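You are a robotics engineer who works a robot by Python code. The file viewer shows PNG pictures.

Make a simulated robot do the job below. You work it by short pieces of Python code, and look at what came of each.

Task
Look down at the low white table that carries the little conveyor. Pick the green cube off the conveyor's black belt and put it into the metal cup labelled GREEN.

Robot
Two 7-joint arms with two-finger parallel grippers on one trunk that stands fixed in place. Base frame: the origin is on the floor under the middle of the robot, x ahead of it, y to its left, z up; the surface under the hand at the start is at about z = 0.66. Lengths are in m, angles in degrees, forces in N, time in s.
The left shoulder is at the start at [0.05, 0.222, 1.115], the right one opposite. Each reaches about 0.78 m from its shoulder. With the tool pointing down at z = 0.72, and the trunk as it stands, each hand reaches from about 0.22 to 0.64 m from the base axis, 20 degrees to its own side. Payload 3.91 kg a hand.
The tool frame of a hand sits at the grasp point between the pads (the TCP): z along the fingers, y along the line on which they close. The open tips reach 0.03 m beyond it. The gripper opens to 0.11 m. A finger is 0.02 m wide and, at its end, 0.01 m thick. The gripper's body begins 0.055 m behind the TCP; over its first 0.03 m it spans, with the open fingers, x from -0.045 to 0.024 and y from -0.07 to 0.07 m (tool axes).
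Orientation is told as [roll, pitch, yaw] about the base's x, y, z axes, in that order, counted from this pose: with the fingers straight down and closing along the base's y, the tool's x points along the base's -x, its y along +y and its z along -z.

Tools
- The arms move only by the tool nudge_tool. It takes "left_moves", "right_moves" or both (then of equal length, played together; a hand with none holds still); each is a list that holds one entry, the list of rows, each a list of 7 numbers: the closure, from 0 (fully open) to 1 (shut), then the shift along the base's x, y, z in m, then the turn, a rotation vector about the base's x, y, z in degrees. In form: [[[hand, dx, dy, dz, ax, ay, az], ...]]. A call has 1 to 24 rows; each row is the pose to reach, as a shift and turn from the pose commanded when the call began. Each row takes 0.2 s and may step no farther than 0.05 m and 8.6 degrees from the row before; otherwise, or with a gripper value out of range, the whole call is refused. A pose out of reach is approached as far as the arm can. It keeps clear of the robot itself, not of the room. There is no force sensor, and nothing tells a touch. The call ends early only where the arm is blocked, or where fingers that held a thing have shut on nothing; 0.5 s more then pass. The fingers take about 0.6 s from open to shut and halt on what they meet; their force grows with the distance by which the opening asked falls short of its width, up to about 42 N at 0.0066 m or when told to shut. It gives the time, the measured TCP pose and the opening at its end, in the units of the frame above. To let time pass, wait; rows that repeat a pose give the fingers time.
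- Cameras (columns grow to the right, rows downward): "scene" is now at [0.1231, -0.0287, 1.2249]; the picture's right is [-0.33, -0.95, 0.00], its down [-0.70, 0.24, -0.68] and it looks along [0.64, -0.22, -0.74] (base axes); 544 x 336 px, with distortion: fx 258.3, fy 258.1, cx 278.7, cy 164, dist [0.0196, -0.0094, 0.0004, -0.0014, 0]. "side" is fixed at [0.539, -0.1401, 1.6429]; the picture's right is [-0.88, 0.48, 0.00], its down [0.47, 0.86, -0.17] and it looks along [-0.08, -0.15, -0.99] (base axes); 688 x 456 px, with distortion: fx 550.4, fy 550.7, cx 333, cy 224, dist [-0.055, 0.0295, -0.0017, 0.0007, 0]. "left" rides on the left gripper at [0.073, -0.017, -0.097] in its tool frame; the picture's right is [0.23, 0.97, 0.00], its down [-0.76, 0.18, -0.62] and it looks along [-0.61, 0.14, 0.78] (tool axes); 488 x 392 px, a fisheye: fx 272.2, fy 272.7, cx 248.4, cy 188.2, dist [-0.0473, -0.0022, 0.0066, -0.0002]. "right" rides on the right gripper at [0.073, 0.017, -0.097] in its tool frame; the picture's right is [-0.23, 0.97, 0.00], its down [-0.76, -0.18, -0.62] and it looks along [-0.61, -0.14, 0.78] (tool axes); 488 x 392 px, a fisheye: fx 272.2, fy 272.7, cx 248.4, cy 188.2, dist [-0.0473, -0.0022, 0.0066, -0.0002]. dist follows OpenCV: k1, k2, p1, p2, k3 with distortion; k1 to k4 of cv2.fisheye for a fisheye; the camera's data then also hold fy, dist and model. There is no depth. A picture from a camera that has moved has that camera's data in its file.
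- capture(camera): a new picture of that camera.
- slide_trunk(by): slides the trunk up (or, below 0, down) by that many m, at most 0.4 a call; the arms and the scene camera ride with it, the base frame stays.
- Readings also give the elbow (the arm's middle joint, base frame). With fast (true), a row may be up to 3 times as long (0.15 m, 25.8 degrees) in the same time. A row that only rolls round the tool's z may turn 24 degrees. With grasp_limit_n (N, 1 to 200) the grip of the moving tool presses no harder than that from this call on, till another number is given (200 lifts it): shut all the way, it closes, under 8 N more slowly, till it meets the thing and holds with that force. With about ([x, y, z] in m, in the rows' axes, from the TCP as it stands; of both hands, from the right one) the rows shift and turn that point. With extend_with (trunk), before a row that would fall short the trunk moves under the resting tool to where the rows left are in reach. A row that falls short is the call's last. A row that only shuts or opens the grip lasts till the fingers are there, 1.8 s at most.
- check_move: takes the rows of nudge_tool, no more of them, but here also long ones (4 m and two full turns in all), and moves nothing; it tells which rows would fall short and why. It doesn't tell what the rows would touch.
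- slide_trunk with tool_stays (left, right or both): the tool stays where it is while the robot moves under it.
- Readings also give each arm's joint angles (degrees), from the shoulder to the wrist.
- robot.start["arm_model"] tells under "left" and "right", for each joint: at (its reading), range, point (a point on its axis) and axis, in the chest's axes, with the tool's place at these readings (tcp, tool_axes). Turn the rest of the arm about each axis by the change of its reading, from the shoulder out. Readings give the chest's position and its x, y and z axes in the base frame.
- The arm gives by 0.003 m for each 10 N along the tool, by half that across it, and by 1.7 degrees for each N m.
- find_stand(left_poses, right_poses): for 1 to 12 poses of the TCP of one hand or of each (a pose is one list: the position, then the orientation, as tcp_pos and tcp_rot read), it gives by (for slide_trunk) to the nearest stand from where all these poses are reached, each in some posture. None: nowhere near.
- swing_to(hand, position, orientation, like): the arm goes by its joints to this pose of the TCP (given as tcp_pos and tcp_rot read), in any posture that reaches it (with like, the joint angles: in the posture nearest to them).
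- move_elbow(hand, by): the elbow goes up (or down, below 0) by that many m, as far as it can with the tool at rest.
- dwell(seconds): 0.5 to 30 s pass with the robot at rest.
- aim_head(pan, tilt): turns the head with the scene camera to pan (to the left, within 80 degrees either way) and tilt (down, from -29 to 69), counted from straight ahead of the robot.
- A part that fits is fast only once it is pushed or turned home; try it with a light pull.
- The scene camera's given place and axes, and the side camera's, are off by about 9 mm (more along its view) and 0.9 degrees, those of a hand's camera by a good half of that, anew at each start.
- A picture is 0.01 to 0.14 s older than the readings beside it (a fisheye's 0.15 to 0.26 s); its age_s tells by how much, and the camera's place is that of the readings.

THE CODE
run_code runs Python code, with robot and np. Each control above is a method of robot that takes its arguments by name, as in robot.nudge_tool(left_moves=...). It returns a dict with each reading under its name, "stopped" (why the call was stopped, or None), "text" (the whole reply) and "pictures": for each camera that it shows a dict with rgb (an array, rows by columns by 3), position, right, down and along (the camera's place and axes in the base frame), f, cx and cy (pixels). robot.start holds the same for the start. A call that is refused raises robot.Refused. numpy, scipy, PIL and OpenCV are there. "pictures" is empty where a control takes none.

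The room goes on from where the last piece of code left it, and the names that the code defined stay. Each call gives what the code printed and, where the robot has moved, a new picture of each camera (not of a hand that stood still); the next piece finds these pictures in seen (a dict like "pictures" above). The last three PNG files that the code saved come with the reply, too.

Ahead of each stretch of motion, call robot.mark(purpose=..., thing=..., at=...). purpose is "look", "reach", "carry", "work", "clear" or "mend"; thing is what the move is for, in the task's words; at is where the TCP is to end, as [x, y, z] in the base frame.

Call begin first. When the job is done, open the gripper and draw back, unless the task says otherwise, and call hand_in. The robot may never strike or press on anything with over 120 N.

Request:
begin()

```text
The code runs in /workdir/runs/start0.
clock: 0.0
left_tcp_pos: [0.4004, -0.0458, 1.032]
left_tcp_rot: [0.0, 0.0, 0.1]
left_grip_width: 0.1098
left_joint angles: [114.2, 5.6, -98.6, 86.3, -65.5, 86.0, -102.0]
left_elbow: [0.3241, 0.2319, 1.2357]
right_tcp_pos: [0.2416, -0.3242, 1.0485]
right_tcp_rot: [0.0, 0.0, 0.0]
right_grip_width: 0.1098
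right_joint angles: [34.9, 99.4, -6.0, 137.5, -62.6, 103.2, -132.6]
right_elbow: [0.0412, -0.5133, 1.1657]
trunk travel left (down, up): [-0.357, 0.125]
chest position: [0.0001, -0.0007, 1.1147]
chest axes: [[1.0, 0.0, 0.0], [0.0, 1.0, 0.0], [0.0, 0.0, 1.0]]
head pan, tilt: [-19.0, 47.5]
at 0 s; pictures: scene, right, left, side
```

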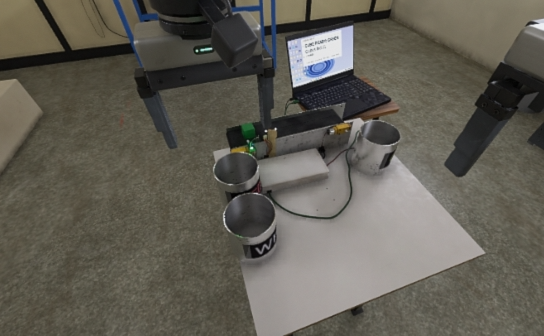

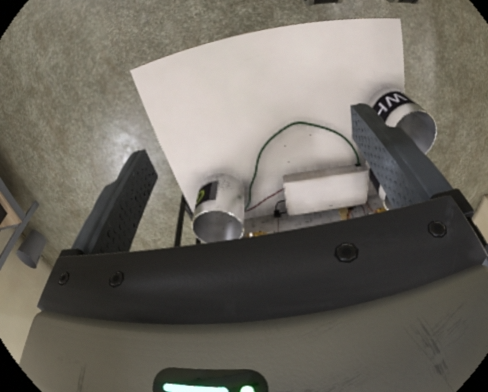

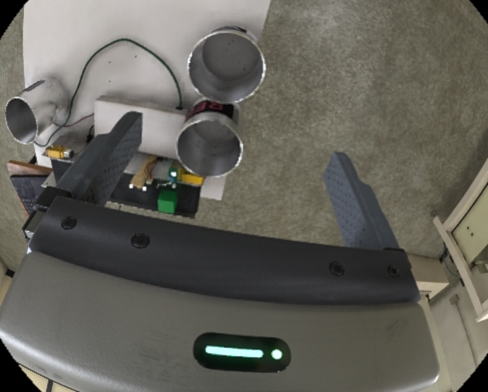

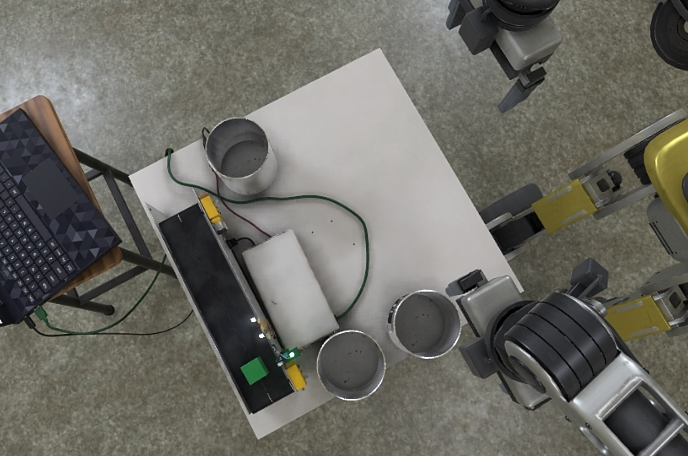

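```python
from PIL import Image
import cv2
P=robot.start['pictures']
for k,v in P.items():
    print(k,{a:(b if a!='rgb' else b.shape) for a,b in v.items()})
def crop(p,box,s,name):
    im=Image.fromarray(p['rgb']).crop(box)
    im=im.resize((im.width*s,im.height*s),Image.BICUBIC); im.save(name)
crop(P['scene'],(200,90,420,270),5,'a.png')
crop(P['side'],(130,100,480,450),3,'b.png')
crop(P['right'],(170,70,450,260),4,'c.png')
print(robot.start.keys()); print(robot.start['arm_model'])
```

```text
scene {'position': array([ 0.1231, -0.0287,  1.2249]), 'right': array([-0.3264, -0.9452,  0.    ]), 'down': array([-0.6967,  0.2406, -0.6758]), 'along': array([ 0.6388, -0.2206, -0.7371]), 'f': 258.3, 'cx': 278.7, 'cy': 164.0, 'fy': 258.1, 'dist': array([ 0.0196, -0.0094,  0.0004, -0.0014,  0.    ]), 'model': 'radial', 'age_s': 0.028, 'rgb': (336, 544, 3)}
right {'position': array([ 0.1682, -0.3067,  1.1465]), 'right': array([0.2266, 0.974 , 0.0015]), 'down': array([ 0.7615, -0.1782,  0.6232]), 'along': array([ 0.6073, -0.1401, -0.7821]), 'f': 272.2, 'cx': 248.4, 'cy': 188.2, 'fy': 272.7, 'dist': array([-0.0473, -0.0022,  0.0066, -0.0002]), 'model': 'fisheye', 'age_s': 0.196, 'rgb': (392, 488, 3)}
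left {'position': array([ 0.3263, -0.0629,  1.1314]), 'right': array([-0.2274,  0.9738,  0.    ]), 'down': array([0.7616, 0.1778, 0.6231]), 'along': array([ 0.6067,  0.1418, -0.7821]), 'f': 272.2, 'cx': 248.4, 'cy': 188.2, 'fy': 272.7, 'dist': array([-0.0473, -0.0022,  0.0066, -0.0002]), 'model': 'fisheye', 'age_s': 0.189, 'rgb': (392, 488, 3)}
side {'position': array([ 0.539 , -0.1401,  1.6429]), 'right': array([-0.878 ,  0.4787,  0.    ]), 'down': array([ 0.4716,  0.865 , -0.1714]), 'along': array([-0.082 , -0.1505, -0.9852]), 'f': 550.4, 'cx': 333.0, 'cy': 224.0, 'fy': 550.7, 'dist': array([-0.055 ,  0.0295, -0.0017,  0.0007,  0.    ]), 'model': 'radial', 'age_s': 0.036, 'rgb': (456, 688, 3)}
dict_keys(['stopped', 'text', 'clock', 'left_tcp_pos', 'left_tcp_rot', 'left_grip_width', 'left_joint angles', 'left_elbow', 'right_tcp_pos', 'right_tcp_rot', 'right_grip_width', 'right_joint angles', 'right_elbow', 'trunk travel left (down, up)', 'chest position', 'chest axes', 'head pan, tilt', 'pictures', 'arm_model'])
{'left': {'at': [114.22, 5.6, -98.61, 86.27, -65.5, 85.96, -102.0], 'range': [[-66.0, 170.0], [-23.0, 147.0], [-147.0, 147.0], [2.0, 144.0], [-164.0, 164.0], [-115.0, 115.0], [-172.0, 172.0]], 'point': [[0.05, 0.1578, 0.0], [0.05, 0.2222, 0.0], [0.131, 0.2309, 0.0365], [0.3231, 0.2316, 0.1196], [0.3602, 0.1449, 0.1214], [0.4009, -0.0462, 0.1076], [0.4009, -0.0462, 0.0526]], 'axis': [[0.0, -1.0, 0.0], [-0.4103, 0.0, 0.912], [-0.9076, -0.0976, -0.4083], [0.3923, 0.149, -0.9077], [-0.2081, 0.9756, 0.0702], [0.978, 0.2086, 0.0001], [-0.0001, 0.0002, 1.0]], 'slides': [False, False, False, False, False, False, False], 'tcp': [0.401, -0.0462, -0.0824], 'tool_axes': [[-1.0, -0.0006, -0.0001], [-0.0006, 1.0, -0.0002], [0.0001, -0.0002, -1.0]]}, 'right': {'at': [34.88, 99.42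, -6.01, 137.55, -62.62, 103.16, -132.65], 'range': [[-66.0, 170.0], [-23.0, 147.0], [-147.0, 147.0], [2.0, 144.0], [-164.0, 164.0], [-115.0, 115.0], [-172.0, 172.0]], 'point': [[0.05, -0.1578, 0.0], [0.05, -0.2222, 0.0], [0.0416, -0.3103, 0.012], [0.0396, -0.5162, 0.0496], [0.1121, -0.4637, 0.0796], [0.2413, -0.3234, 0.1242], [0.2412, -0.3234, 0.0692]], 'axis': [[0.0, -1.0, 0.0], [-0.8203, 0.0, -0.5719], [-0.0936, -0.9865, 0.1343], [-0.4752, 0.1628, 0.8647], [0.6596, 0.7163, 0.2276], [-0.7356, 0.6774, 0.0], [-0.0001, 0.0, -1.0]], 'slides': [False, False, False, False, False, False, False], 'tcp': [0.2412, -0.3234, -0.0658], 'tool_axes': [[-1.0, -0.0001, 0.0001], [-0.0001, 1.0, 0.0], [-0.0001, 0.0, -1.0]]}}
at 0 s; pictures: a.png, b.png, c.png
```

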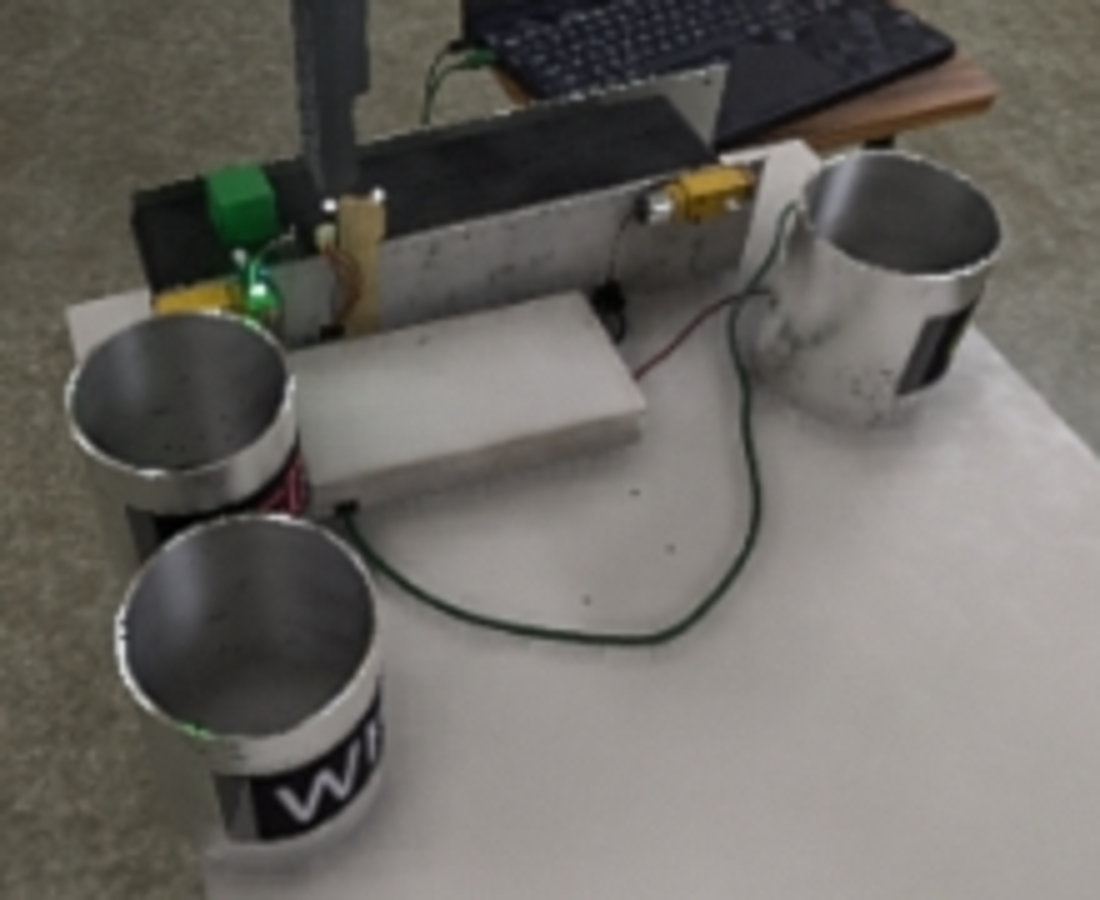

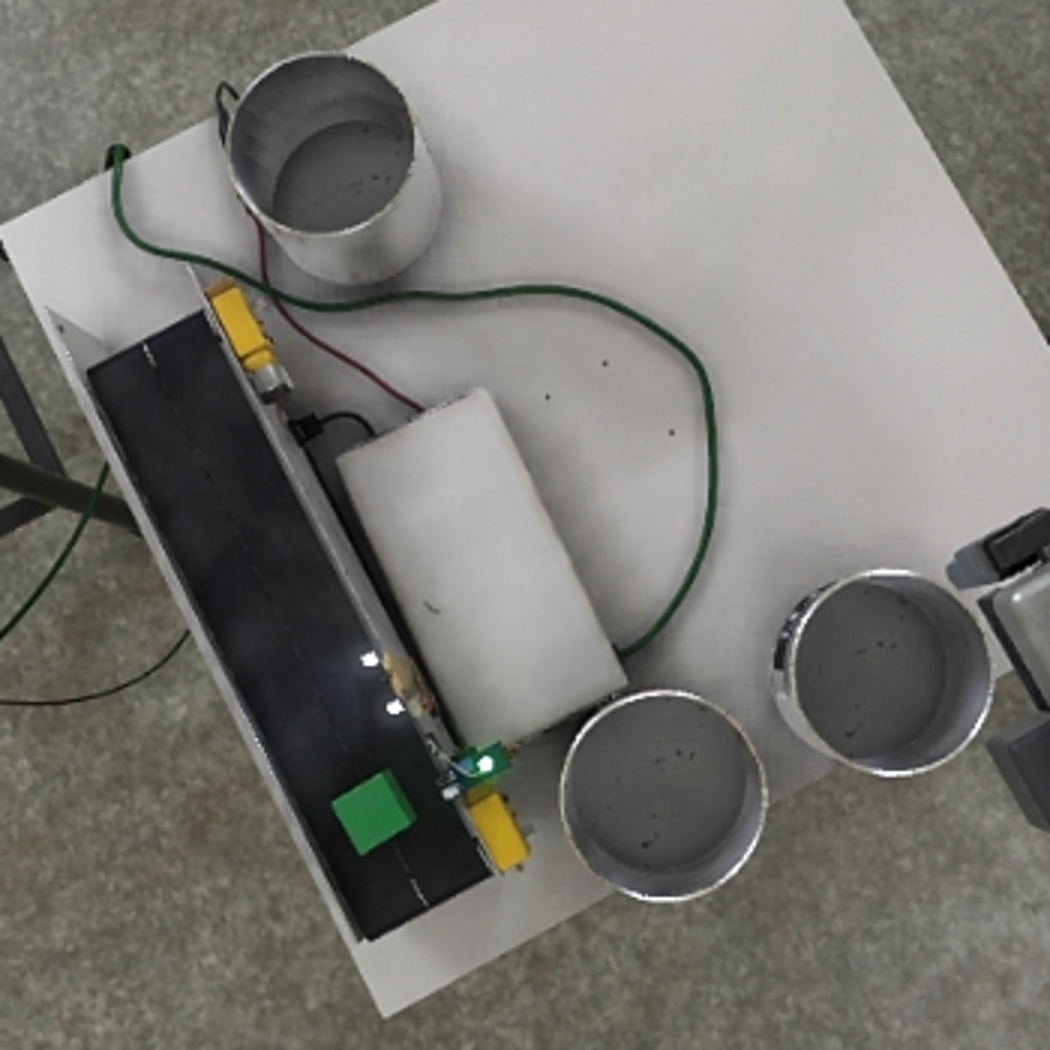

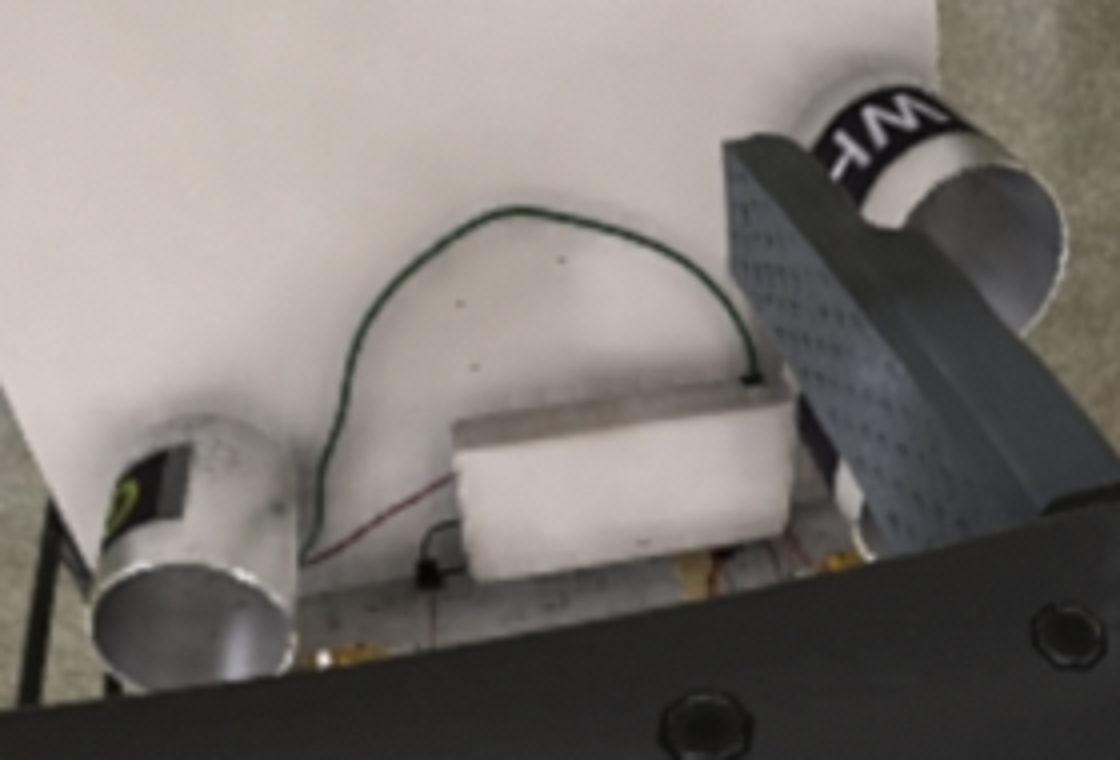

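```python
def crop(p,box,s,name,rot=0):
    im=Image.fromarray(p['rgb']).crop(box)
    im=im.resize((im.width*s,im.height*s),Image.BICUBIC)
    if rot: im=im.rotate(rot)
    im.save(name)
crop(P['left'],(110,20,280,230),5,'a.png')
crop(P['right'],(180,160,260,250),10,'b.png',180)
crop(P['side'],(215,325,315,425),10,'c.png')
```

```text
at 0 s; pictures: a.png, b.png, c.png
```

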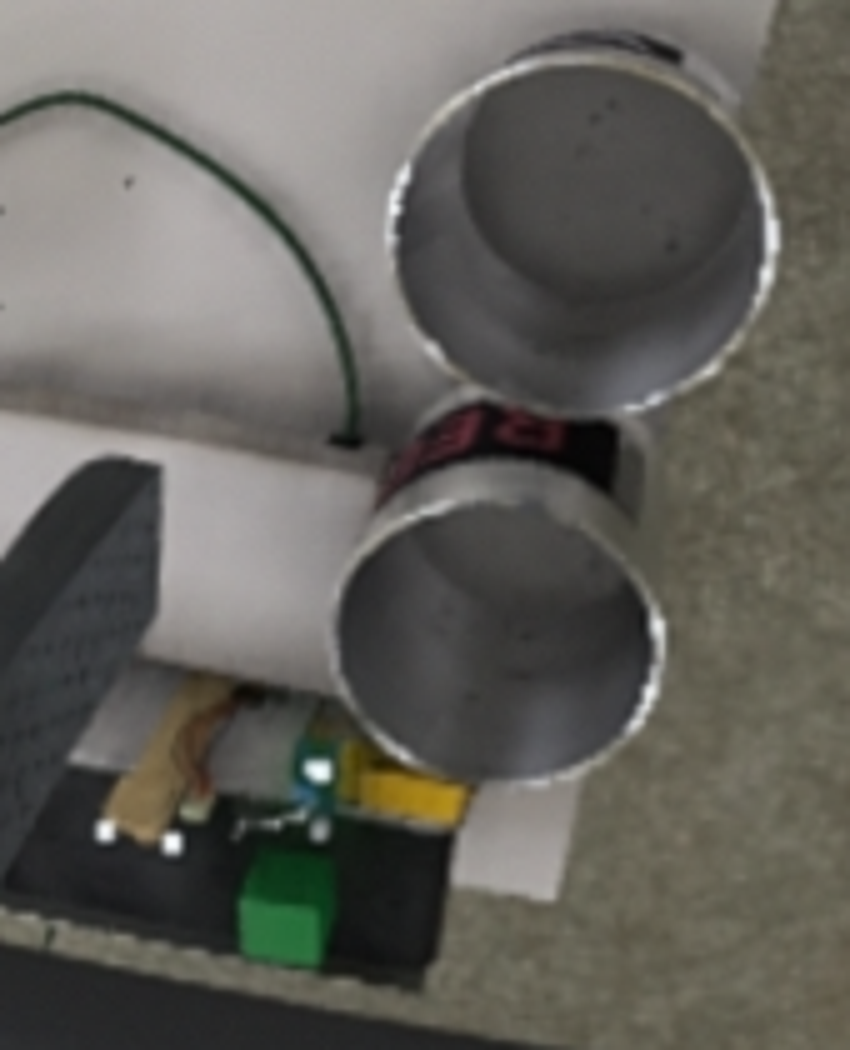

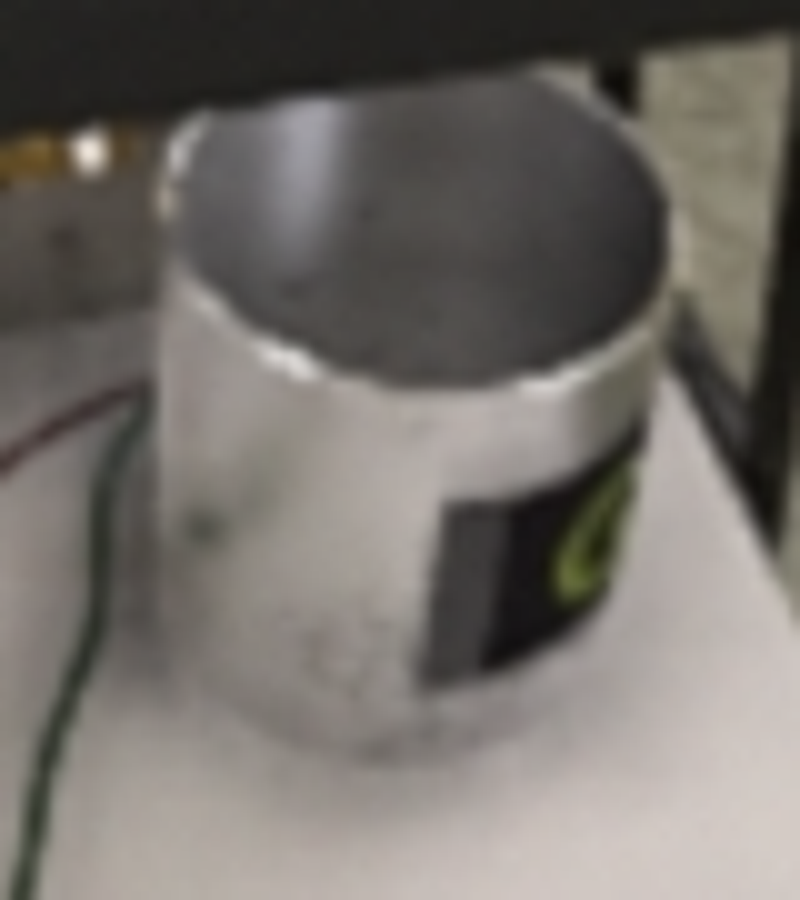

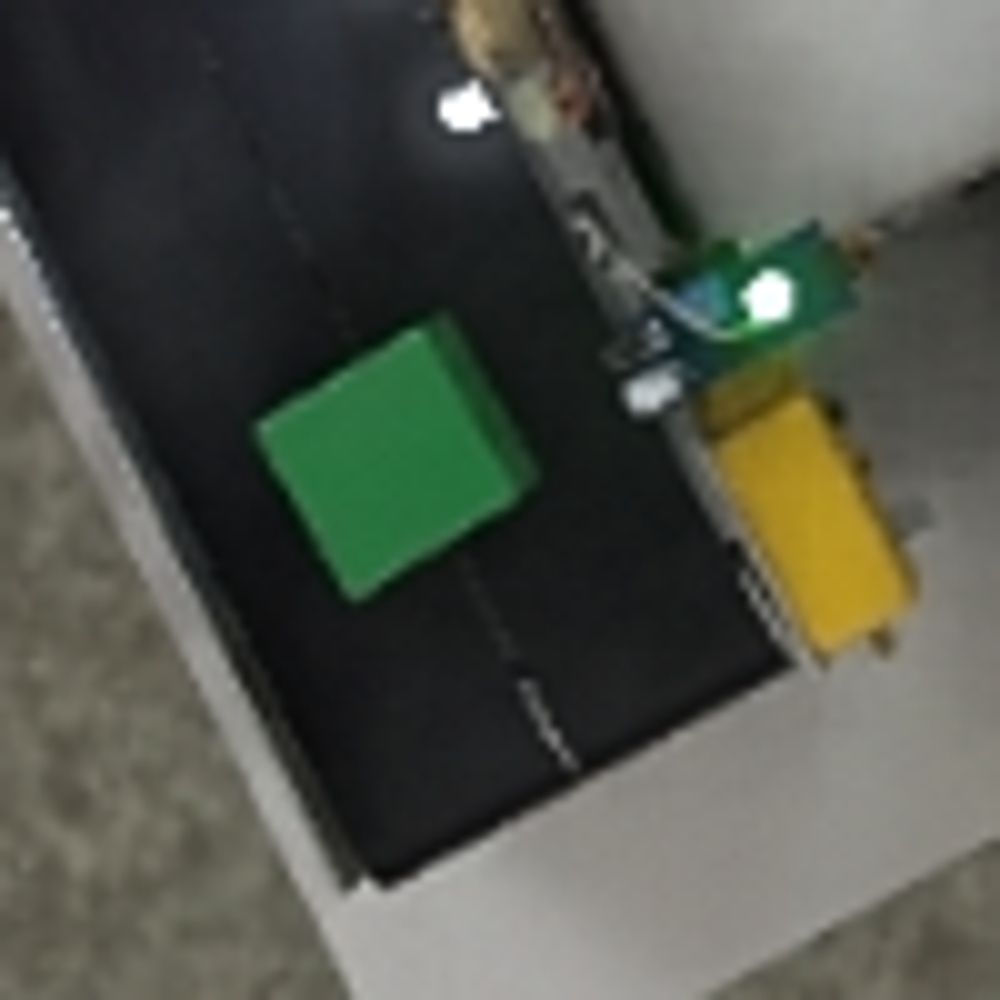

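```python
from scipy.spatial.transform import Rotation as R
from scipy.optimize import least_squares
def KD(p):
    return np.array([[p['f'],0,p['cx']],[0,p['fy'],p['cy']],[0,0,1.]]),np.array(p['dist'],float)
def ray(p,uv):
    K,D=KD(p); a=np.array([[uv]],float)
    n=(cv2.fisheye.undistortPoints(a,K,D) if p['model']=='fisheye' else cv2.undistortPoints(a,K,D))[0,0]
    d=n[0]*p['right']+n[1]*p['down']+p['along']; return d/np.linalg.norm(d)
def proj(p,X):
    K,D=KD(p); X=np.atleast_2d(X)-p['position']
    c=np.stack([X@p['right'],X@p['down'],X@p['along']],1).reshape(-1,1,3)
    z=np.zeros(3)
    return (cv2.fisheye.projectPoints(c,z,z,K,D)[0] if p['model']=='fisheye' else cv2.projectPoints(c,z,z,K,D)[0]).reshape(-1,2)
def onz(p,uv,z):
    d=ray(p,uv); return p['position']+d*(z-p['position'][2])/d[2]
def tri(obs):
    A=np.zeros((3,3));b=np.zeros(3)
    for p,uv in obs:
        d=ray(p,uv);M=np.eye(3)-np.outer(d,d);A+=M;b+=M@p['position']
    X=np.linalg.solve(A,b)
    return X,[np.round(proj(p,X)[0]-uv,1) for p,uv in obs]
np.set_printoptions(precision=4,suppress=True)
def cp(x0,y0,s): return lambda u,v:(x0+(u+.5)/s-.5,y0+(v+.5)/s-.5)
sc=cp(200,90,5); si=cp(130,100,3); ri=cp(170,70,4); le=cp(110,20,5); si2=cp(215,325,10)
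pts={
'cubetop':dict(scene=sc(238,182),side=si2(389,463),left=le(283,932)),
'led':dict(scene=sc(260,297),side=si2(768,296),left=le(318,768)),
'w1':dict(scene=sc(329,205),side=si2(466,107),left=le(172,843)),
'w2':dict(scene=sc(378,194),side=si(370,659),left=le(105,830)),
'dot1':dict(scene=sc(634,492),side=si(548,397),right=ri(474,368)),
'dot2':dict(scene=sc(670,549),side=si(605,363),right=ri(460,303)),
'dot3':dict(scene=sc(587,600),side=si(671,433),right=ri(561,260),left=le(128,182)),
'tabFL':dict(scene=sc(67,308),side=si(385,1018),left=le(557,899)),
'tabNR':dict(scene=(484.5,252.5),side=(379,48),right=(130.5,70)),
'plug':dict(scene=sc(346,509),right=ri(752,379),left=le(346,441)),
'boxNR':dict(scene=sc(644,404),side=si(485,389),right=ri(455,450)),
}
for k,o in pts.items():
    print(k,*tri([(P[c],np.array(uv)) for c,uv in o.items()]))
crop(P['scene'],(220,105,290,165),14,'a.png')
crop(P['left'],(120,160,210,225),12,'b.png')
```

```text
cubetop [ 0.6847 -0.1324  0.7674] [array([ 0.8, -0.5]), array([-0.5, -1.6]), array([2.6, 0.3])]
led [ 0.6242 -0.1266  0.7391] [array([ 0.9, -1.4]), array([-0.8, -1.6]), array([ 3.5, -1. ])]
w1 [ 0.6486 -0.1747  0.7693] [array([ 1. , -0.8]), array([-0.3, -1.5]), array([ 3., -0.])]
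w2 [ 0.6485 -0.2023  0.7694] [array([ 0.8, -0.8]), array([-0.2, -1.3]), array([ 2.5, -0.1])]
dot1 [ 0.4958 -0.2958  0.6521] [array([-0.7, -1.3]), array([0.6, 0.1]), array([-1. , -1.4])]
dot2 [ 0.4552 -0.2974  0.651 ] [array([-0.8, -1.2]), array([0.7, 0.3]), array([-1.2, -1.2])]
dot3 [ 0.4401 -0.2424  0.6553] [array([-0.3, -2.1]), array([ 0.6, -1.2]), array([-1.4, -0.3]), array([ 2.9, -0.9])]
tabFL [ 0.7535 -0.0246  0.6404] [array([ 0.5, -0.6]), array([-1. , -1.8]), array([ 2.4, -0.2])]
tabNR [ 0.2117 -0.5529  0.6522] [array([-1.8, -1.3]), array([0.2, 0. ]), array([-1.1, -1.2])]
plug [ 0.525  -0.1417  0.6708] [array([ 0.8, -2.2]), array([-0.8, -0.6]), array([ 3. , -1.5])]
boxNR [ 0.5277 -0.3136  0.6824] [array([-0.5, -0.6]), array([ 0.3, -0.1]), array([-0.6, -0.6])]
at 0 s; pictures: a.png, b.png
```

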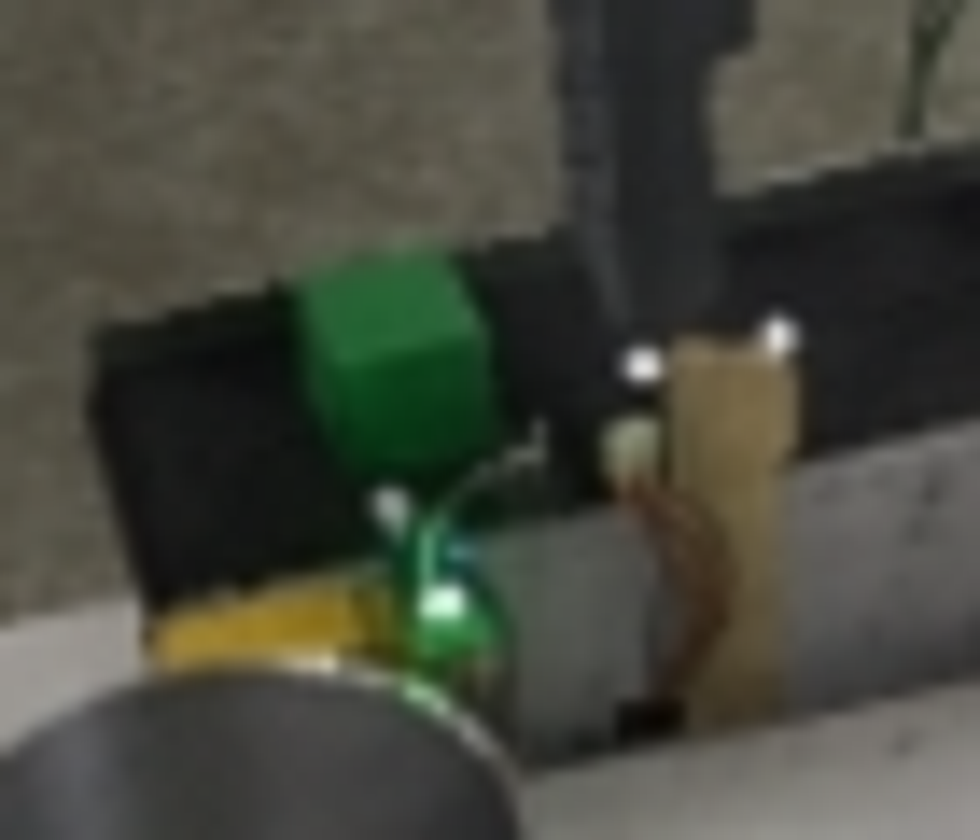

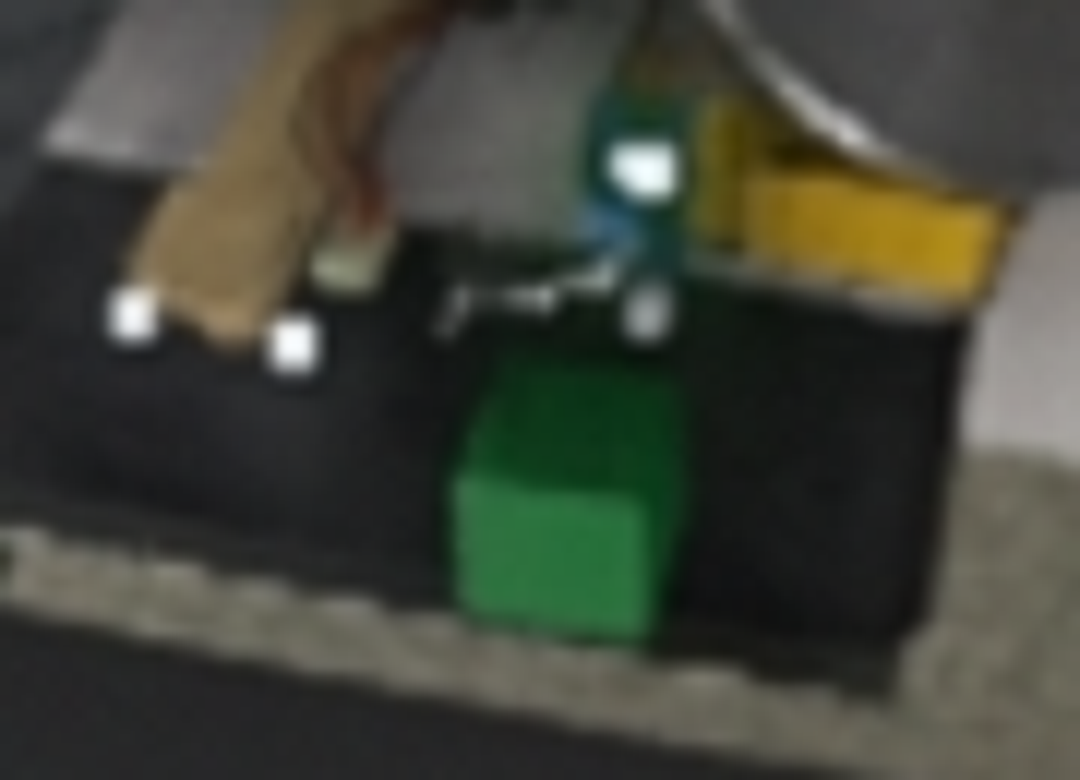

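```python
sc2=cp(220,105,14); le2=cp(120,160,12)
pts.update({
'cNL':dict(scene=sc2(335,362),side=si2(521,497),left=le2(645,495)),
'cNR':dict(scene=sc2(484,330),side=si2(422,327),left=le2(452,474)),
'cFL':dict(scene=sc2(298,272),side=si2(353,602),left=le2(650,645)),
'cFR':dict(scene=sc2(443,243),side=si2(253,428),left=le2(462,620)),
'beltNL':dict(scene=sc2(152,625),side=si2(795,660),left=le2(968,322)),
'railFL':dict(scene=sc2(92,328),side=si2(343,890),left=le2(893,700)),
'ir':dict(scene=sc2(390,507),side=si2(652,392),left=le2(645,313)),
'tabFR':dict(scene=sc(802,141),side=si(0,228)),
'railFR':dict(scene=sc(727,63),side=si(47,306)),
})
def adj(p,x):
    q=dict(p); r=R.from_rotvec(x[3:6]).as_matrix()
    q['position']=p['position']+x[:3]
    for k in('right','down','along'): q[k]=r@p[k]
    return q
cams=['scene','side','left','right']; names=list(pts)
X0=np.concatenate([tri([(P[c],np.array(uv)) for c,uv in pts[k].items()])[0] for k in names])
def res(x):
    Q={c:adj(P[c],x[6*i:6*i+6]) for i,c in enumerate(cams)}
    r=[]
    for i,c in enumerate(cams):
        s=1 if i<2 else .55
        r+=list(x[6*i:6*i+3]/(.0055*s))+list(x[6*i+3:6*i+6]/(np.radians(.52)*s))
    X=x[24:].reshape(-1,3)
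    for k,Xk in zip(names,X):
        for c,uv in pts[k].items(): r+=list((proj(Q[c],Xk)[0]-uv)/.5)
    zs=np.array([X[names.index(k)][2] for k in('dot1','dot2','dot3','tabFL','tabNR','tabFR')])
    r+=list((zs-zs.mean())/.001); r.append((zs.mean()-.66)/.005)
    return np.array(r)
s=least_squares(res,np.concatenate([np.zeros(24),X0]),loss='soft_l1')
print(s.cost,s.x[:24].reshape(4,6))
Q={c:adj(P[c],s.x[6*i:6*i+6]) for i,c in enumerate(cams)}
W=dict(zip(names,s.x[24:].reshape(-1,3)))
for k in W: print(k,W[k])
rims={'G':dict(side=[si(*a) for a in[(229,145),(320,53),(414,140),(325,233),(256,78),(388,80),(388,207),(256,208)]],scene=[sc(*a) for a in[(803,195),(880,152),(1000,228),(925,276),(850,256),(960,178)]]),
'R':dict(side=[si(*a) for a in[(561,795),(664,691),(766,795),(664,899)]],scene=[sc(*a) for a in[(70,405),(200,314),(291,380),(155,473)]],left=[le(*a) for a in[(335,630),(490,497),(660,650),(510,783)]]),
'W':dict(side=[si(*a) for a in[(789,672),(890,571),(993,672),(892,775)]],scene=[sc(*a) for a in[(120,645),(265,516),(378,610),(230,738)]],left=[le(*a) for a in[(393,235),(585,60),(772,240),(600,415)]])}
C={}
for k,o in rims.items():
    f=lambda x:[np.linalg.norm(onz(Q[c],uv,x[2])[:2]-x[:2])-x[3] for c in o for uv in o[c]]
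    c0=np.mean([onz(Q['side'],uv,.77) for uv in o['side']],0)
    r=least_squares(f,[*c0,.055]); C[k]=r.x; print(k,r.x,np.abs(r.fun).max())
```

```text
15.030206961685044 [[ 0.0033 -0.0045 -0.0011  0.002  -0.0078  0.0007]
 [-0.0004 -0.0008 -0.0048 -0.0013  0.0004  0.0029]
 [-0.0016  0.0058  0.0049  0.0023 -0.002  -0.0013]
 [ 0.0007 -0.0015 -0.     -0.0024 -0.0008 -0.0012]]
cubetop [ 0.6824 -0.1313  0.7754]
led [ 0.6222 -0.1257  0.7492]
w1 [ 0.6471 -0.1735  0.7768]
w2 [ 0.6472 -0.2008  0.7766]
dot1 [ 0.4971 -0.2974  0.6565]
dot2 [ 0.4566 -0.2989  0.6562]
dot3 [ 0.4421 -0.243   0.6562]
tabFL [ 0.7475 -0.0249  0.6558]
tabNR [ 0.2153 -0.5528  0.6562]
plug [ 0.5315 -0.1419  0.6668]
boxNR [ 0.5283 -0.3147  0.6865]
cNL [ 0.6668 -0.1175  0.7751]
cNR [ 0.6684 -0.1476  0.7758]
cFL [ 0.6965 -0.1158  0.7765]
cFR [ 0.6982 -0.1463  0.7764]
beltNL [ 0.6452 -0.0736  0.7442]
railFL [ 0.722  -0.0771  0.7539]
ir [ 0.6439 -0.1216  0.7587]
tabFR [ 0.7452 -0.5519  0.656 ]
railFR [ 0.7194 -0.4565  0.758 ]
G [ 0.5448 -0.4617  0.7734  0.0509] 0.002011192132011709
R [ 0.5468 -0.0689  0.7721  0.0518] 0.0011378382282421495
W [ 0.4137 -0.0672  0.7728  0.052 ] 0.0011269523588103361
at 0 s; pictures: none, as the robot has not moved
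```

```python
def Rr(rot): return R.from_euler('xyz',rot,degrees=True)
cur_p=np.array(robot.start['right_tcp_pos']); cur_R=Rr(robot.start['right_tcp_rot'])
def rows_for(poses):
    return [[float(g),*map(float,np.array(p)-cur_p),*map(float,(r*cur_R.inv()).as_rotvec(degrees=True))] for g,p,r in poses]
cube=np.array([.6824,-.1316,.7605])
for t in(22,26,30):
    Rg=Rr([0,-t,3]); zt=Rg.apply([0,0,-1]); g=cube-zt*.022
    for tc in (0,8):
        Rc=Rr([0,-tc,-20])
        o=robot.check_move(right_moves=[rows_for([(.3,[.48,-.27,.95],Rr([0,-t/2,1.5])),(.5,g-zt*.07,Rg),(.5,g,Rg),(1,g+[-.01,0,.07],Rg),(1,[.545,-.462,.85],Rc),(1,[.545,-.462,.735],Rc)])])
        print(t,tc,g,o['text'])
```

```text
22 0 [ 0.6742 -0.132   0.7809] right hand would fall short: row 2, 3, 4, 5, 6 (row 2: joint 1, 2 at its end (1 is at the shoulder); short by 0.137 m and 6.0 degrees; another posture of the arm reaches the last pose; with extend_with the robot looks for a place from which the rows are in reach)
22 8 [ 0.6742 -0.132   0.7809] right hand would fall short: row 2, 3, 4, 5, 6 (row 2: joint 1, 2 at its end (1 is at the shoulder); short by 0.137 m and 6.0 degrees; another posture of the arm reaches the last pose; with extend_with the robot looks for a place from which the rows are in reach)
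26 0 [ 0.6728 -0.1321  0.7803] right hand would fall short: row 2, 3, 4, 5, 6 (row 2: joint 1, 2 at its end (1 is at the shoulder); short by 0.127 m and 7.0 degrees; another posture of the arm reaches the last pose; with extend_with the robot looks for a place from which the rows are in reach)
26 8 [ 0.6728 -0.1321  0.7803] right hand would fall short: row 2, 3, 4, 5, 6 (row 2: joint 1, 2 at its end (1 is at the shoulder); short by 0.127 m and 7.0 degrees; another posture of the arm reaches the last pose; with extend_with the robot looks for a place from which the rows are in reach)
30 0 [ 0.6714 -0.1322  0.7796] right hand would fall short: row 2, 3, 4, 5, 6 (row 2: joint 1, 2 at its end (1 is at the shoulder); short by 0.119 m and 7.0 degrees; another posture of the arm reaches the last pose; with extend_with the robot looks for a place from which the rows are in reach)
30 8 [ 0.6714 -0.1322  0.7796] right hand would fall short: row 2, 3, 4, 5, 6 (row 2: joint 1, 2 at its end (1 is at the shoulder); short by 0.119 m and 7.0 degrees; another posture of the arm reaches the last pose; with extend_with the robot looks for a place from which the rows are in reach)
at 0 s; pictures: scene, side
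```

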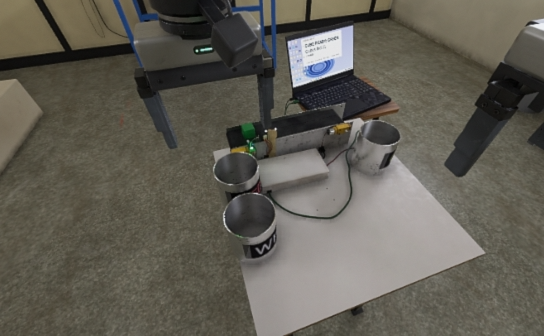

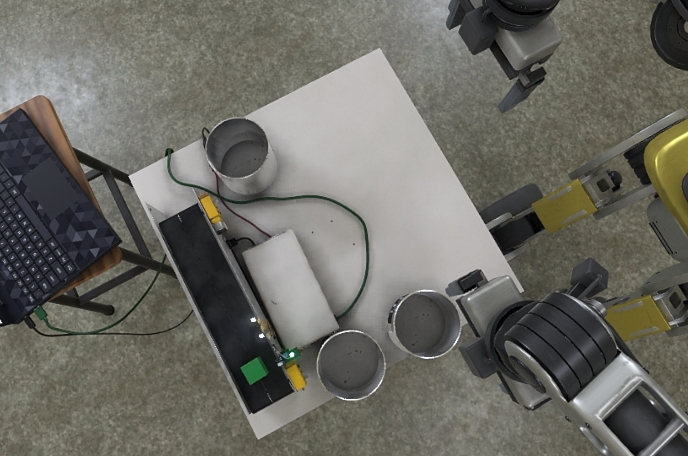

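```python
AM=robot.start['arm_model']; chest=np.array(robot.start['chest position'])
def fk(q,side='right'):
    m=AM[side]; T=np.eye(4); pts_=[]
    for i in range(7):
        p=np.array(m['point'][i]); a=np.array(m['axis'][i]); a=a/np.linalg.norm(a)
        pts_.append(T[:3,:3]@p+T[:3,3]+chest)
        r=R.from_rotvec(a*np.radians(q[i]-m['at'][i])).as_matrix()
        S=np.eye(4);S[:3,:3]=r;S[:3,3]=p-r@p;T=T@S
    return T[:3,:3]@np.array(m['tcp'])+T[:3,3]+chest, T[:3,:3]@np.array(m['tool_axes']).T, np.array(pts_)
B=np.diag([-1.,1,-1])
rng=np.array(AM['right']['range'])
def ik(p,Rt,q0,w=1e-4):
    def f(q):
        a,b,_=fk(q); return np.r_[a-p,.3*R.from_matrix(b@(Rt.as_matrix()@B).T).as_rotvec(),w*np.radians(q-q0)*30]
    s=least_squares(f,np.clip(q0,rng[:,0]+1,rng[:,1]-1),bounds=(rng[:,0],rng[:,1])); return s.x,np.linalg.norm(s.fun[:6])
q0=np.array(AM['right']['at'])
t=28; Rg=Rr([0,-t,3]); zt=Rg.apply([0,0,-1]); g=cube-zt*.022; pre=g-zt*.08
for seed in([70,20,-30,60,-60,60,-120],[90,20,-90,60,60,60,-100],[90,20,90,60,-60,60,-100],[90,20,-60,60,-60,60,-100],[90,20,-90,60,-60,60,-100],[35,60,-6,100,-60,100,-130]):
    q,e=ik(pre,Rg,np.array(seed,float)); print(np.round(q),round(e,4),fk(q)[2][3])
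    q,e=ik(g,Rg,q); print('   g',np.round(q),round(e,4),fk(q)[2][3])
    q,e=ik(np.array([.545,-.462,.74]),Rr([0,-8,-20]),q); print('   c',np.round(q),round(e,4),fk(q)[2][3])
print(robot.find_stand(right_poses=[[*map(float,pre),0,-t,3],[*map(float,g),0,-t,3],[.545,-.462,.735,0,-8,-20]])['text'])
print(robot.find_stand(right_poses=[[*map(float,pre),0,-t,3],[*map(float,g),0,-t,3],[.545,-.462,.735,0,0,-20]])['text'])
```

```text
[  73.   23.  -79.   67. -125.   67. -136.] 0.0 [ 0.321  -0.3195  1.0353]
   g [  69.   10.  -79.   39. -124.   54. -148.] 0.0001 [ 0.3279 -0.2565  1.0114]
   c [  61.   46.  -71.   46. -105.   66. -161.] 0.0 [ 0.2454 -0.4236  1.0118]
[  47.  -14.   -1.   63.  164.   83. -172.] 0.0315 [ 0.2739 -0.1502  0.9313]
   g [  57.  -12.    5.   32.  164.   61. -172.] 0.0179 [ 0.3048 -0.1628  0.9715]
   c [  68.   20.   18.    2.  164.   66. -172.] 0.0597 [ 0.3146 -0.3303  1.0282]
[  95.  -23.  147.   37.   31.   40. -172.] 0.0614 [ 0.3288 -0.1167  1.1214]
   g [  74.   -9.  147.    2.   27.   46. -172.] 0.0194 [ 0.3291 -0.1851  1.0161]
   c [  70.   20.  147.    2.   34.   64. -172.] 0.0608 [ 0.304  -0.3333  1.0036]
[  85.   23. -101.   67. -111.   56. -130.] 0.0 [ 0.3309 -0.3196  1.0866]
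   g [  76.   10.  -99.   39. -107.   48. -144.] 0.0001 [ 0.3365 -0.257   1.0384]
   c [  70.   47.  -94.   46.  -90.   60. -160.] 0.0 [ 0.2548 -0.4262  1.0388]
[  93.   20. -116.   67. -101.   49. -127.] 0.0 [ 0.3356 -0.3092  1.1199]
   g [  80.    9. -112.   39.  -95.   43. -143.] 0.0001 [ 0.341  -0.2522  1.0553]
   c [  76.   46. -108.   46.  -80.   55. -161.] 0.0 [ 0.2622 -0.4239  1.0546]
[  62.   19.  -58.   67. -139.   75. -144.] 0.0001 [ 0.3092 -0.3025  0.9901]
   g [  63.    8.  -59.   39. -139.   59. -153.] 0.0001 [ 0.3189 -0.2468  0.9875]
   c [  52.   42.  -48.   46. -121.   73. -164.] 0.0 [ 0.2398 -0.4125  0.9841]
by: -0.1
by: -0.1
at 0 s; pictures: scene, side
```

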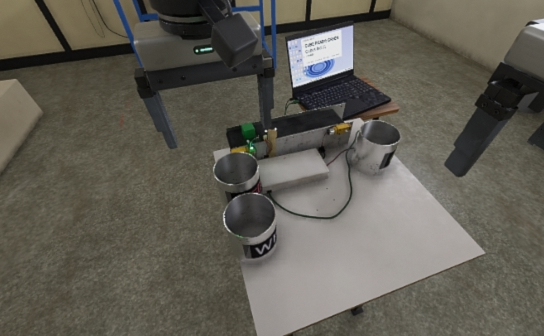

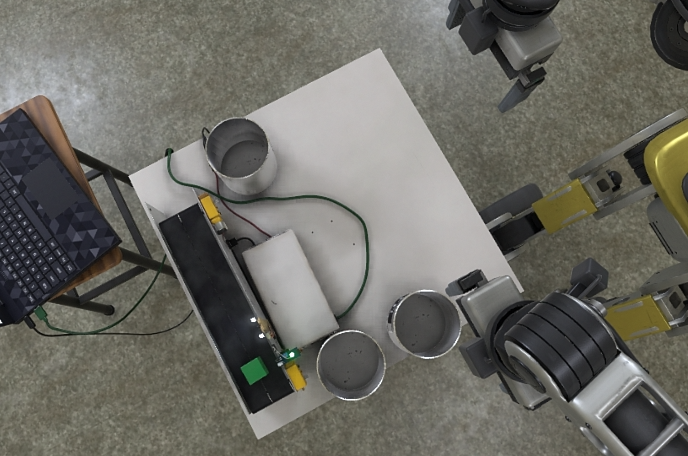

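```python
qp,_=ik(pre,Rg,np.array([73,23,-79,67,-125,67,-136.]))
for s_ in np.linspace(0,1,11):
    a,b,pp=fk(q0+(qp-q0)*s_); print(round(s_,1),a,'wrist',pp[5],'elbow',pp[3])
def bez(cs,n,ease=True):
    cs=np.array(cs,float); u=np.linspace(0,1,400)
    from scipy.special import comb
    m=len(cs)-1
    X=sum(comb(m,i)*(u**i*(1-u)**(m-i))[:,None]*cs[i] for i in range(m+1))
    L=np.r_[0,np.cumsum(np.linalg.norm(np.diff(X,axis=0),axis=1))]; L/=L[-1]
    tt=np.arange(1,n+1)/n; ss=.5*tt+.5*(3*tt**2-2*tt**3) if ease else tt
    return ss,np.stack([np.interp(ss,L,X[:,k]) for k in range(3)],1)
def slerp(a,b,s): return R.from_rotvec((b*a.inv()).as_rotvec()*s)*a
for cs in ([[.33,-.33,.93],[.55,-.25,.92]],[[.28,-.33,.88],[.55,-.25,.92]],[[.36,-.40,.93],[.58,-.28,.92]],[[.40,-.33,1.05],[.58,-.25,.95]]):
    ss,X=bez([cur_p,*cs,pre],16)
    poses=[(.5*s_,x,slerp(cur_R,Rg,s_)) for s_,x in zip(ss,X)]+[(.5,g,Rg),(1,g+[-.01,0,.07],Rg),(1,[.545,-.462,.85],Rr([0,-8,-20])),(1,[.545,-.462,.735],Rr([0,-8,-20]))]
    print(cs,robot.check_move(right_moves=[rows_for(poses)])['text'])
```

```text
0.0 [ 0.2413 -0.3241  1.0489] wrist [ 0.2414 -0.3241  1.2389] elbow [ 0.0397 -0.5169  1.1643]
0.1 [ 0.2898 -0.3243  1.0382] wrist [ 0.2755 -0.3506  1.2259] elbow [ 0.0625 -0.5206  1.1303]
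0.2 [ 0.3383 -0.3224  1.022 ] wrist [ 0.3127 -0.3682  1.2045] elbow [ 0.0894 -0.5182  1.0995]
0.3 [ 0.386  -0.3156  1.    ] wrist [ 0.3519 -0.3742  1.1775] elbow [ 0.1195 -0.51    1.0728]
0.4 [ 0.4316 -0.3023  0.9736] wrist [ 0.3915 -0.3674  1.1475] elbow [ 0.1517 -0.4961  1.051 ]
0.5 [ 0.4741 -0.282   0.9447] wrist [ 0.4296 -0.3479  1.1173] elbow [ 0.1847 -0.4768  1.0348]
0.6 [ 0.5125 -0.256   0.9159] wrist [ 0.4642 -0.3173  1.0891] elbow [ 0.2175 -0.4527  1.0242]
0.7 [ 0.5469 -0.2261  0.8895] wrist [ 0.4936 -0.278   1.0643] elbow [ 0.2486 -0.4242  1.0194]
0.8 [ 0.5779 -0.1948  0.8681] wrist [ 0.5169 -0.2332  1.0439] elbow [ 0.2769 -0.3921  1.0201]
0.9 [ 0.6067 -0.1638  0.8543] wrist [ 0.534  -0.1859  1.0285] elbow [ 0.3013 -0.357   1.0257]
1.0 [ 0.6346 -0.1341  0.8506] wrist [ 0.5456 -0.1388  1.0184] elbow [ 0.321  -0.3196  1.0357]
[[0.33, -0.33, 0.93], [0.55, -0.25, 0.92]] right hand would fall short: row 12, 13, 14, 15, 16, 17, 18, 19, 20 (row 12: joint 1, 2 at its end (1 is at the shoulder); short by 0.013 m and 1.0 degrees; another posture of the arm reaches the last pose; with extend_with the robot looks for a place from which the rows are in reach)
[[0.28, -0.33, 0.88], [0.55, -0.25, 0.92]] every row is in reach
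[[0.36, -0.4, 0.93], [0.58, -0.28, 0.92]] every row is in reach
[[0.4, -0.33, 1.05], [0.58, -0.25, 0.95]] right hand would fall short: row 12, 13, 14, 15, 16, 17, 18, 19, 20 (row 12: joint 1, 2 at its end (1 is at the shoulder); short by 0.015 m and 1.0 degrees; another posture of the arm reaches the last pose; with extend_with the robot looks for a place from which the rows are in reach)
at 0 s; pictures: scene, side
```

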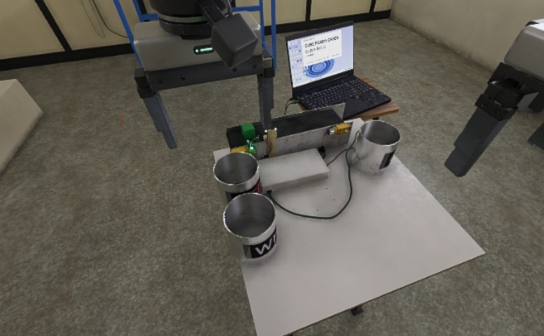

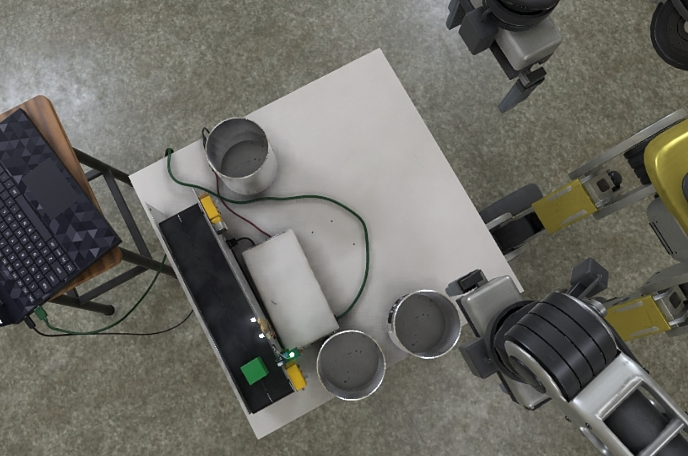

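```python
robot.mark(purpose='reach',thing='green cube',at=[float(v) for v in g])
o=robot.swing_to(hand='right',position=[float(v) for v in pre],orientation=[0,-t,3],like=[float(v) for v in qp])
print(o['text'])
```

```text
clock: 3.0
left_tcp_pos: [0.4003, -0.0457, 1.0319]
left_tcp_rot: [0.0, 0.0, 0.1]
left_grip_width: 0.1098
left_joint angles: [114.2, 5.6, -98.6, 86.3, -65.5, 86.0, -102.0]
left_elbow: [0.3241, 0.2319, 1.2357]
right_tcp_pos: [0.635, -0.1338, 0.8516]
right_tcp_rot: [0.0, -28.0, 3.2]
right_grip_width: 0.1098
right_joint angles: [73.7, 22.9, -80.3, 66.5, -124.2, 66.0, -135.7]
right_elbow: [0.3227, -0.3191, 1.0407]
trunk travel left (down, up): [-0.357, 0.125]
chest position: [0.0002, -0.0006, 1.1145]
chest axes: [[1.0, 0.0, -0.0001], [0.0, 1.0, -0.0001], [0.0001, 0.0001, 1.0]]
head pan, tilt: [-19.0, 47.5]
at 3 s; pictures: scene, right, side
```

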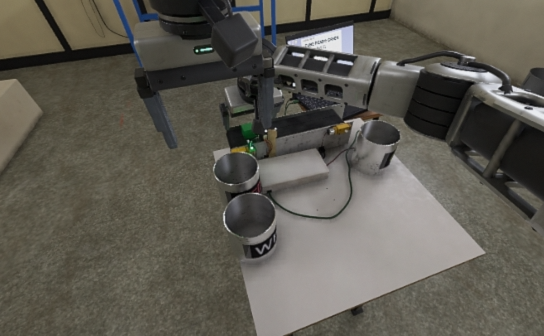

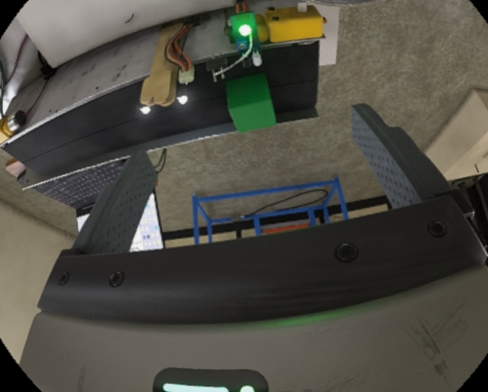

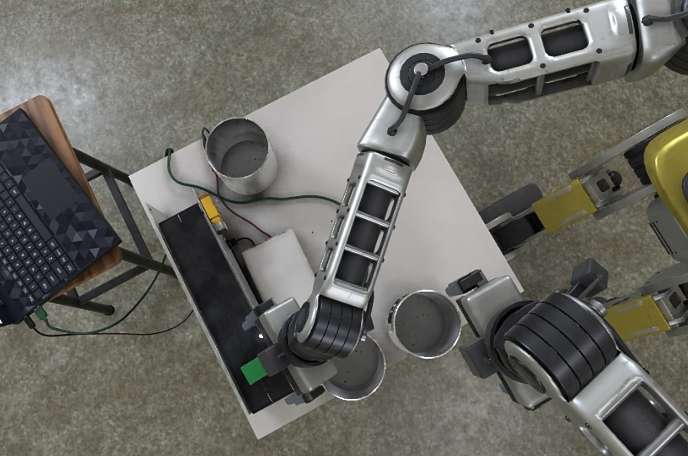

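```python
S1=dict(seen); p1=S1['right']
print({a:b for a,b in p1.items() if a!='rgb'})
for k in('cNL','cNR','cFL','cFR','w1','w2','led','ir','beltNL','railFL','tabFL','railFR'): print(k,proj(p1,W[k]))
crop(p1,(130,10,350,150),5,'a.png')
crop(p1,(110,90,400,200),4,'b.png')
crop(S1['side'],(225,280,355,420),7,'c.png')
cur_p=np.array(o['right_tcp_pos']);cur_R=Rr(o['right_tcp_rot'])
M=cur_R.as_matrix()@B
for sy in(-1,1):
    for sx in(-1,1): print(sy,sx,proj(p1,cur_p+M@[.01*sx,.055*sy,.03]))
```

```text
{'position': array([ 0.5229, -0.1228,  0.9028]), 'right': array([0.1481, 0.9833, 0.1057]), 'down': array([ 0.3894, -0.1562,  0.9077]), 'along': array([ 0.9091, -0.0932, -0.406 ]), 'f': 272.2, 'cx': 248.4, 'cy': 188.2, 'fy': 272.7, 'dist': array([-0.0473, -0.0022,  0.0066, -0.0002]), 'model': 'fisheye', 'age_s': 0.199}
cNL [[267.0093 101.1381]]
cNR [[225.4081 110.722 ]]
cFL [[272.955  126.6709]]
cFR [[235.1916 134.25  ]]
w1 [[180.8015 100.404 ]]
w2 [[144.8199 110.0338]]
led [[241.6195  32.3678]]
ir [[254.0957  63.5059]]
beltNL [[316.9374  44.6343]]
railFL [[312.5916 117.2867]]
tabFL [[332.3974  64.4494]]
railFR [[ 21.2   186.165]]
-1 -1 [[165.6159 184.2765]]
-1 1 [[152.5608 157.629 ]]
1 -1 [[347.5246 149.453 ]]
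1 1 [[345.9868 117.8623]]
at 3 s; pictures: a.png, b.png, c.png
```

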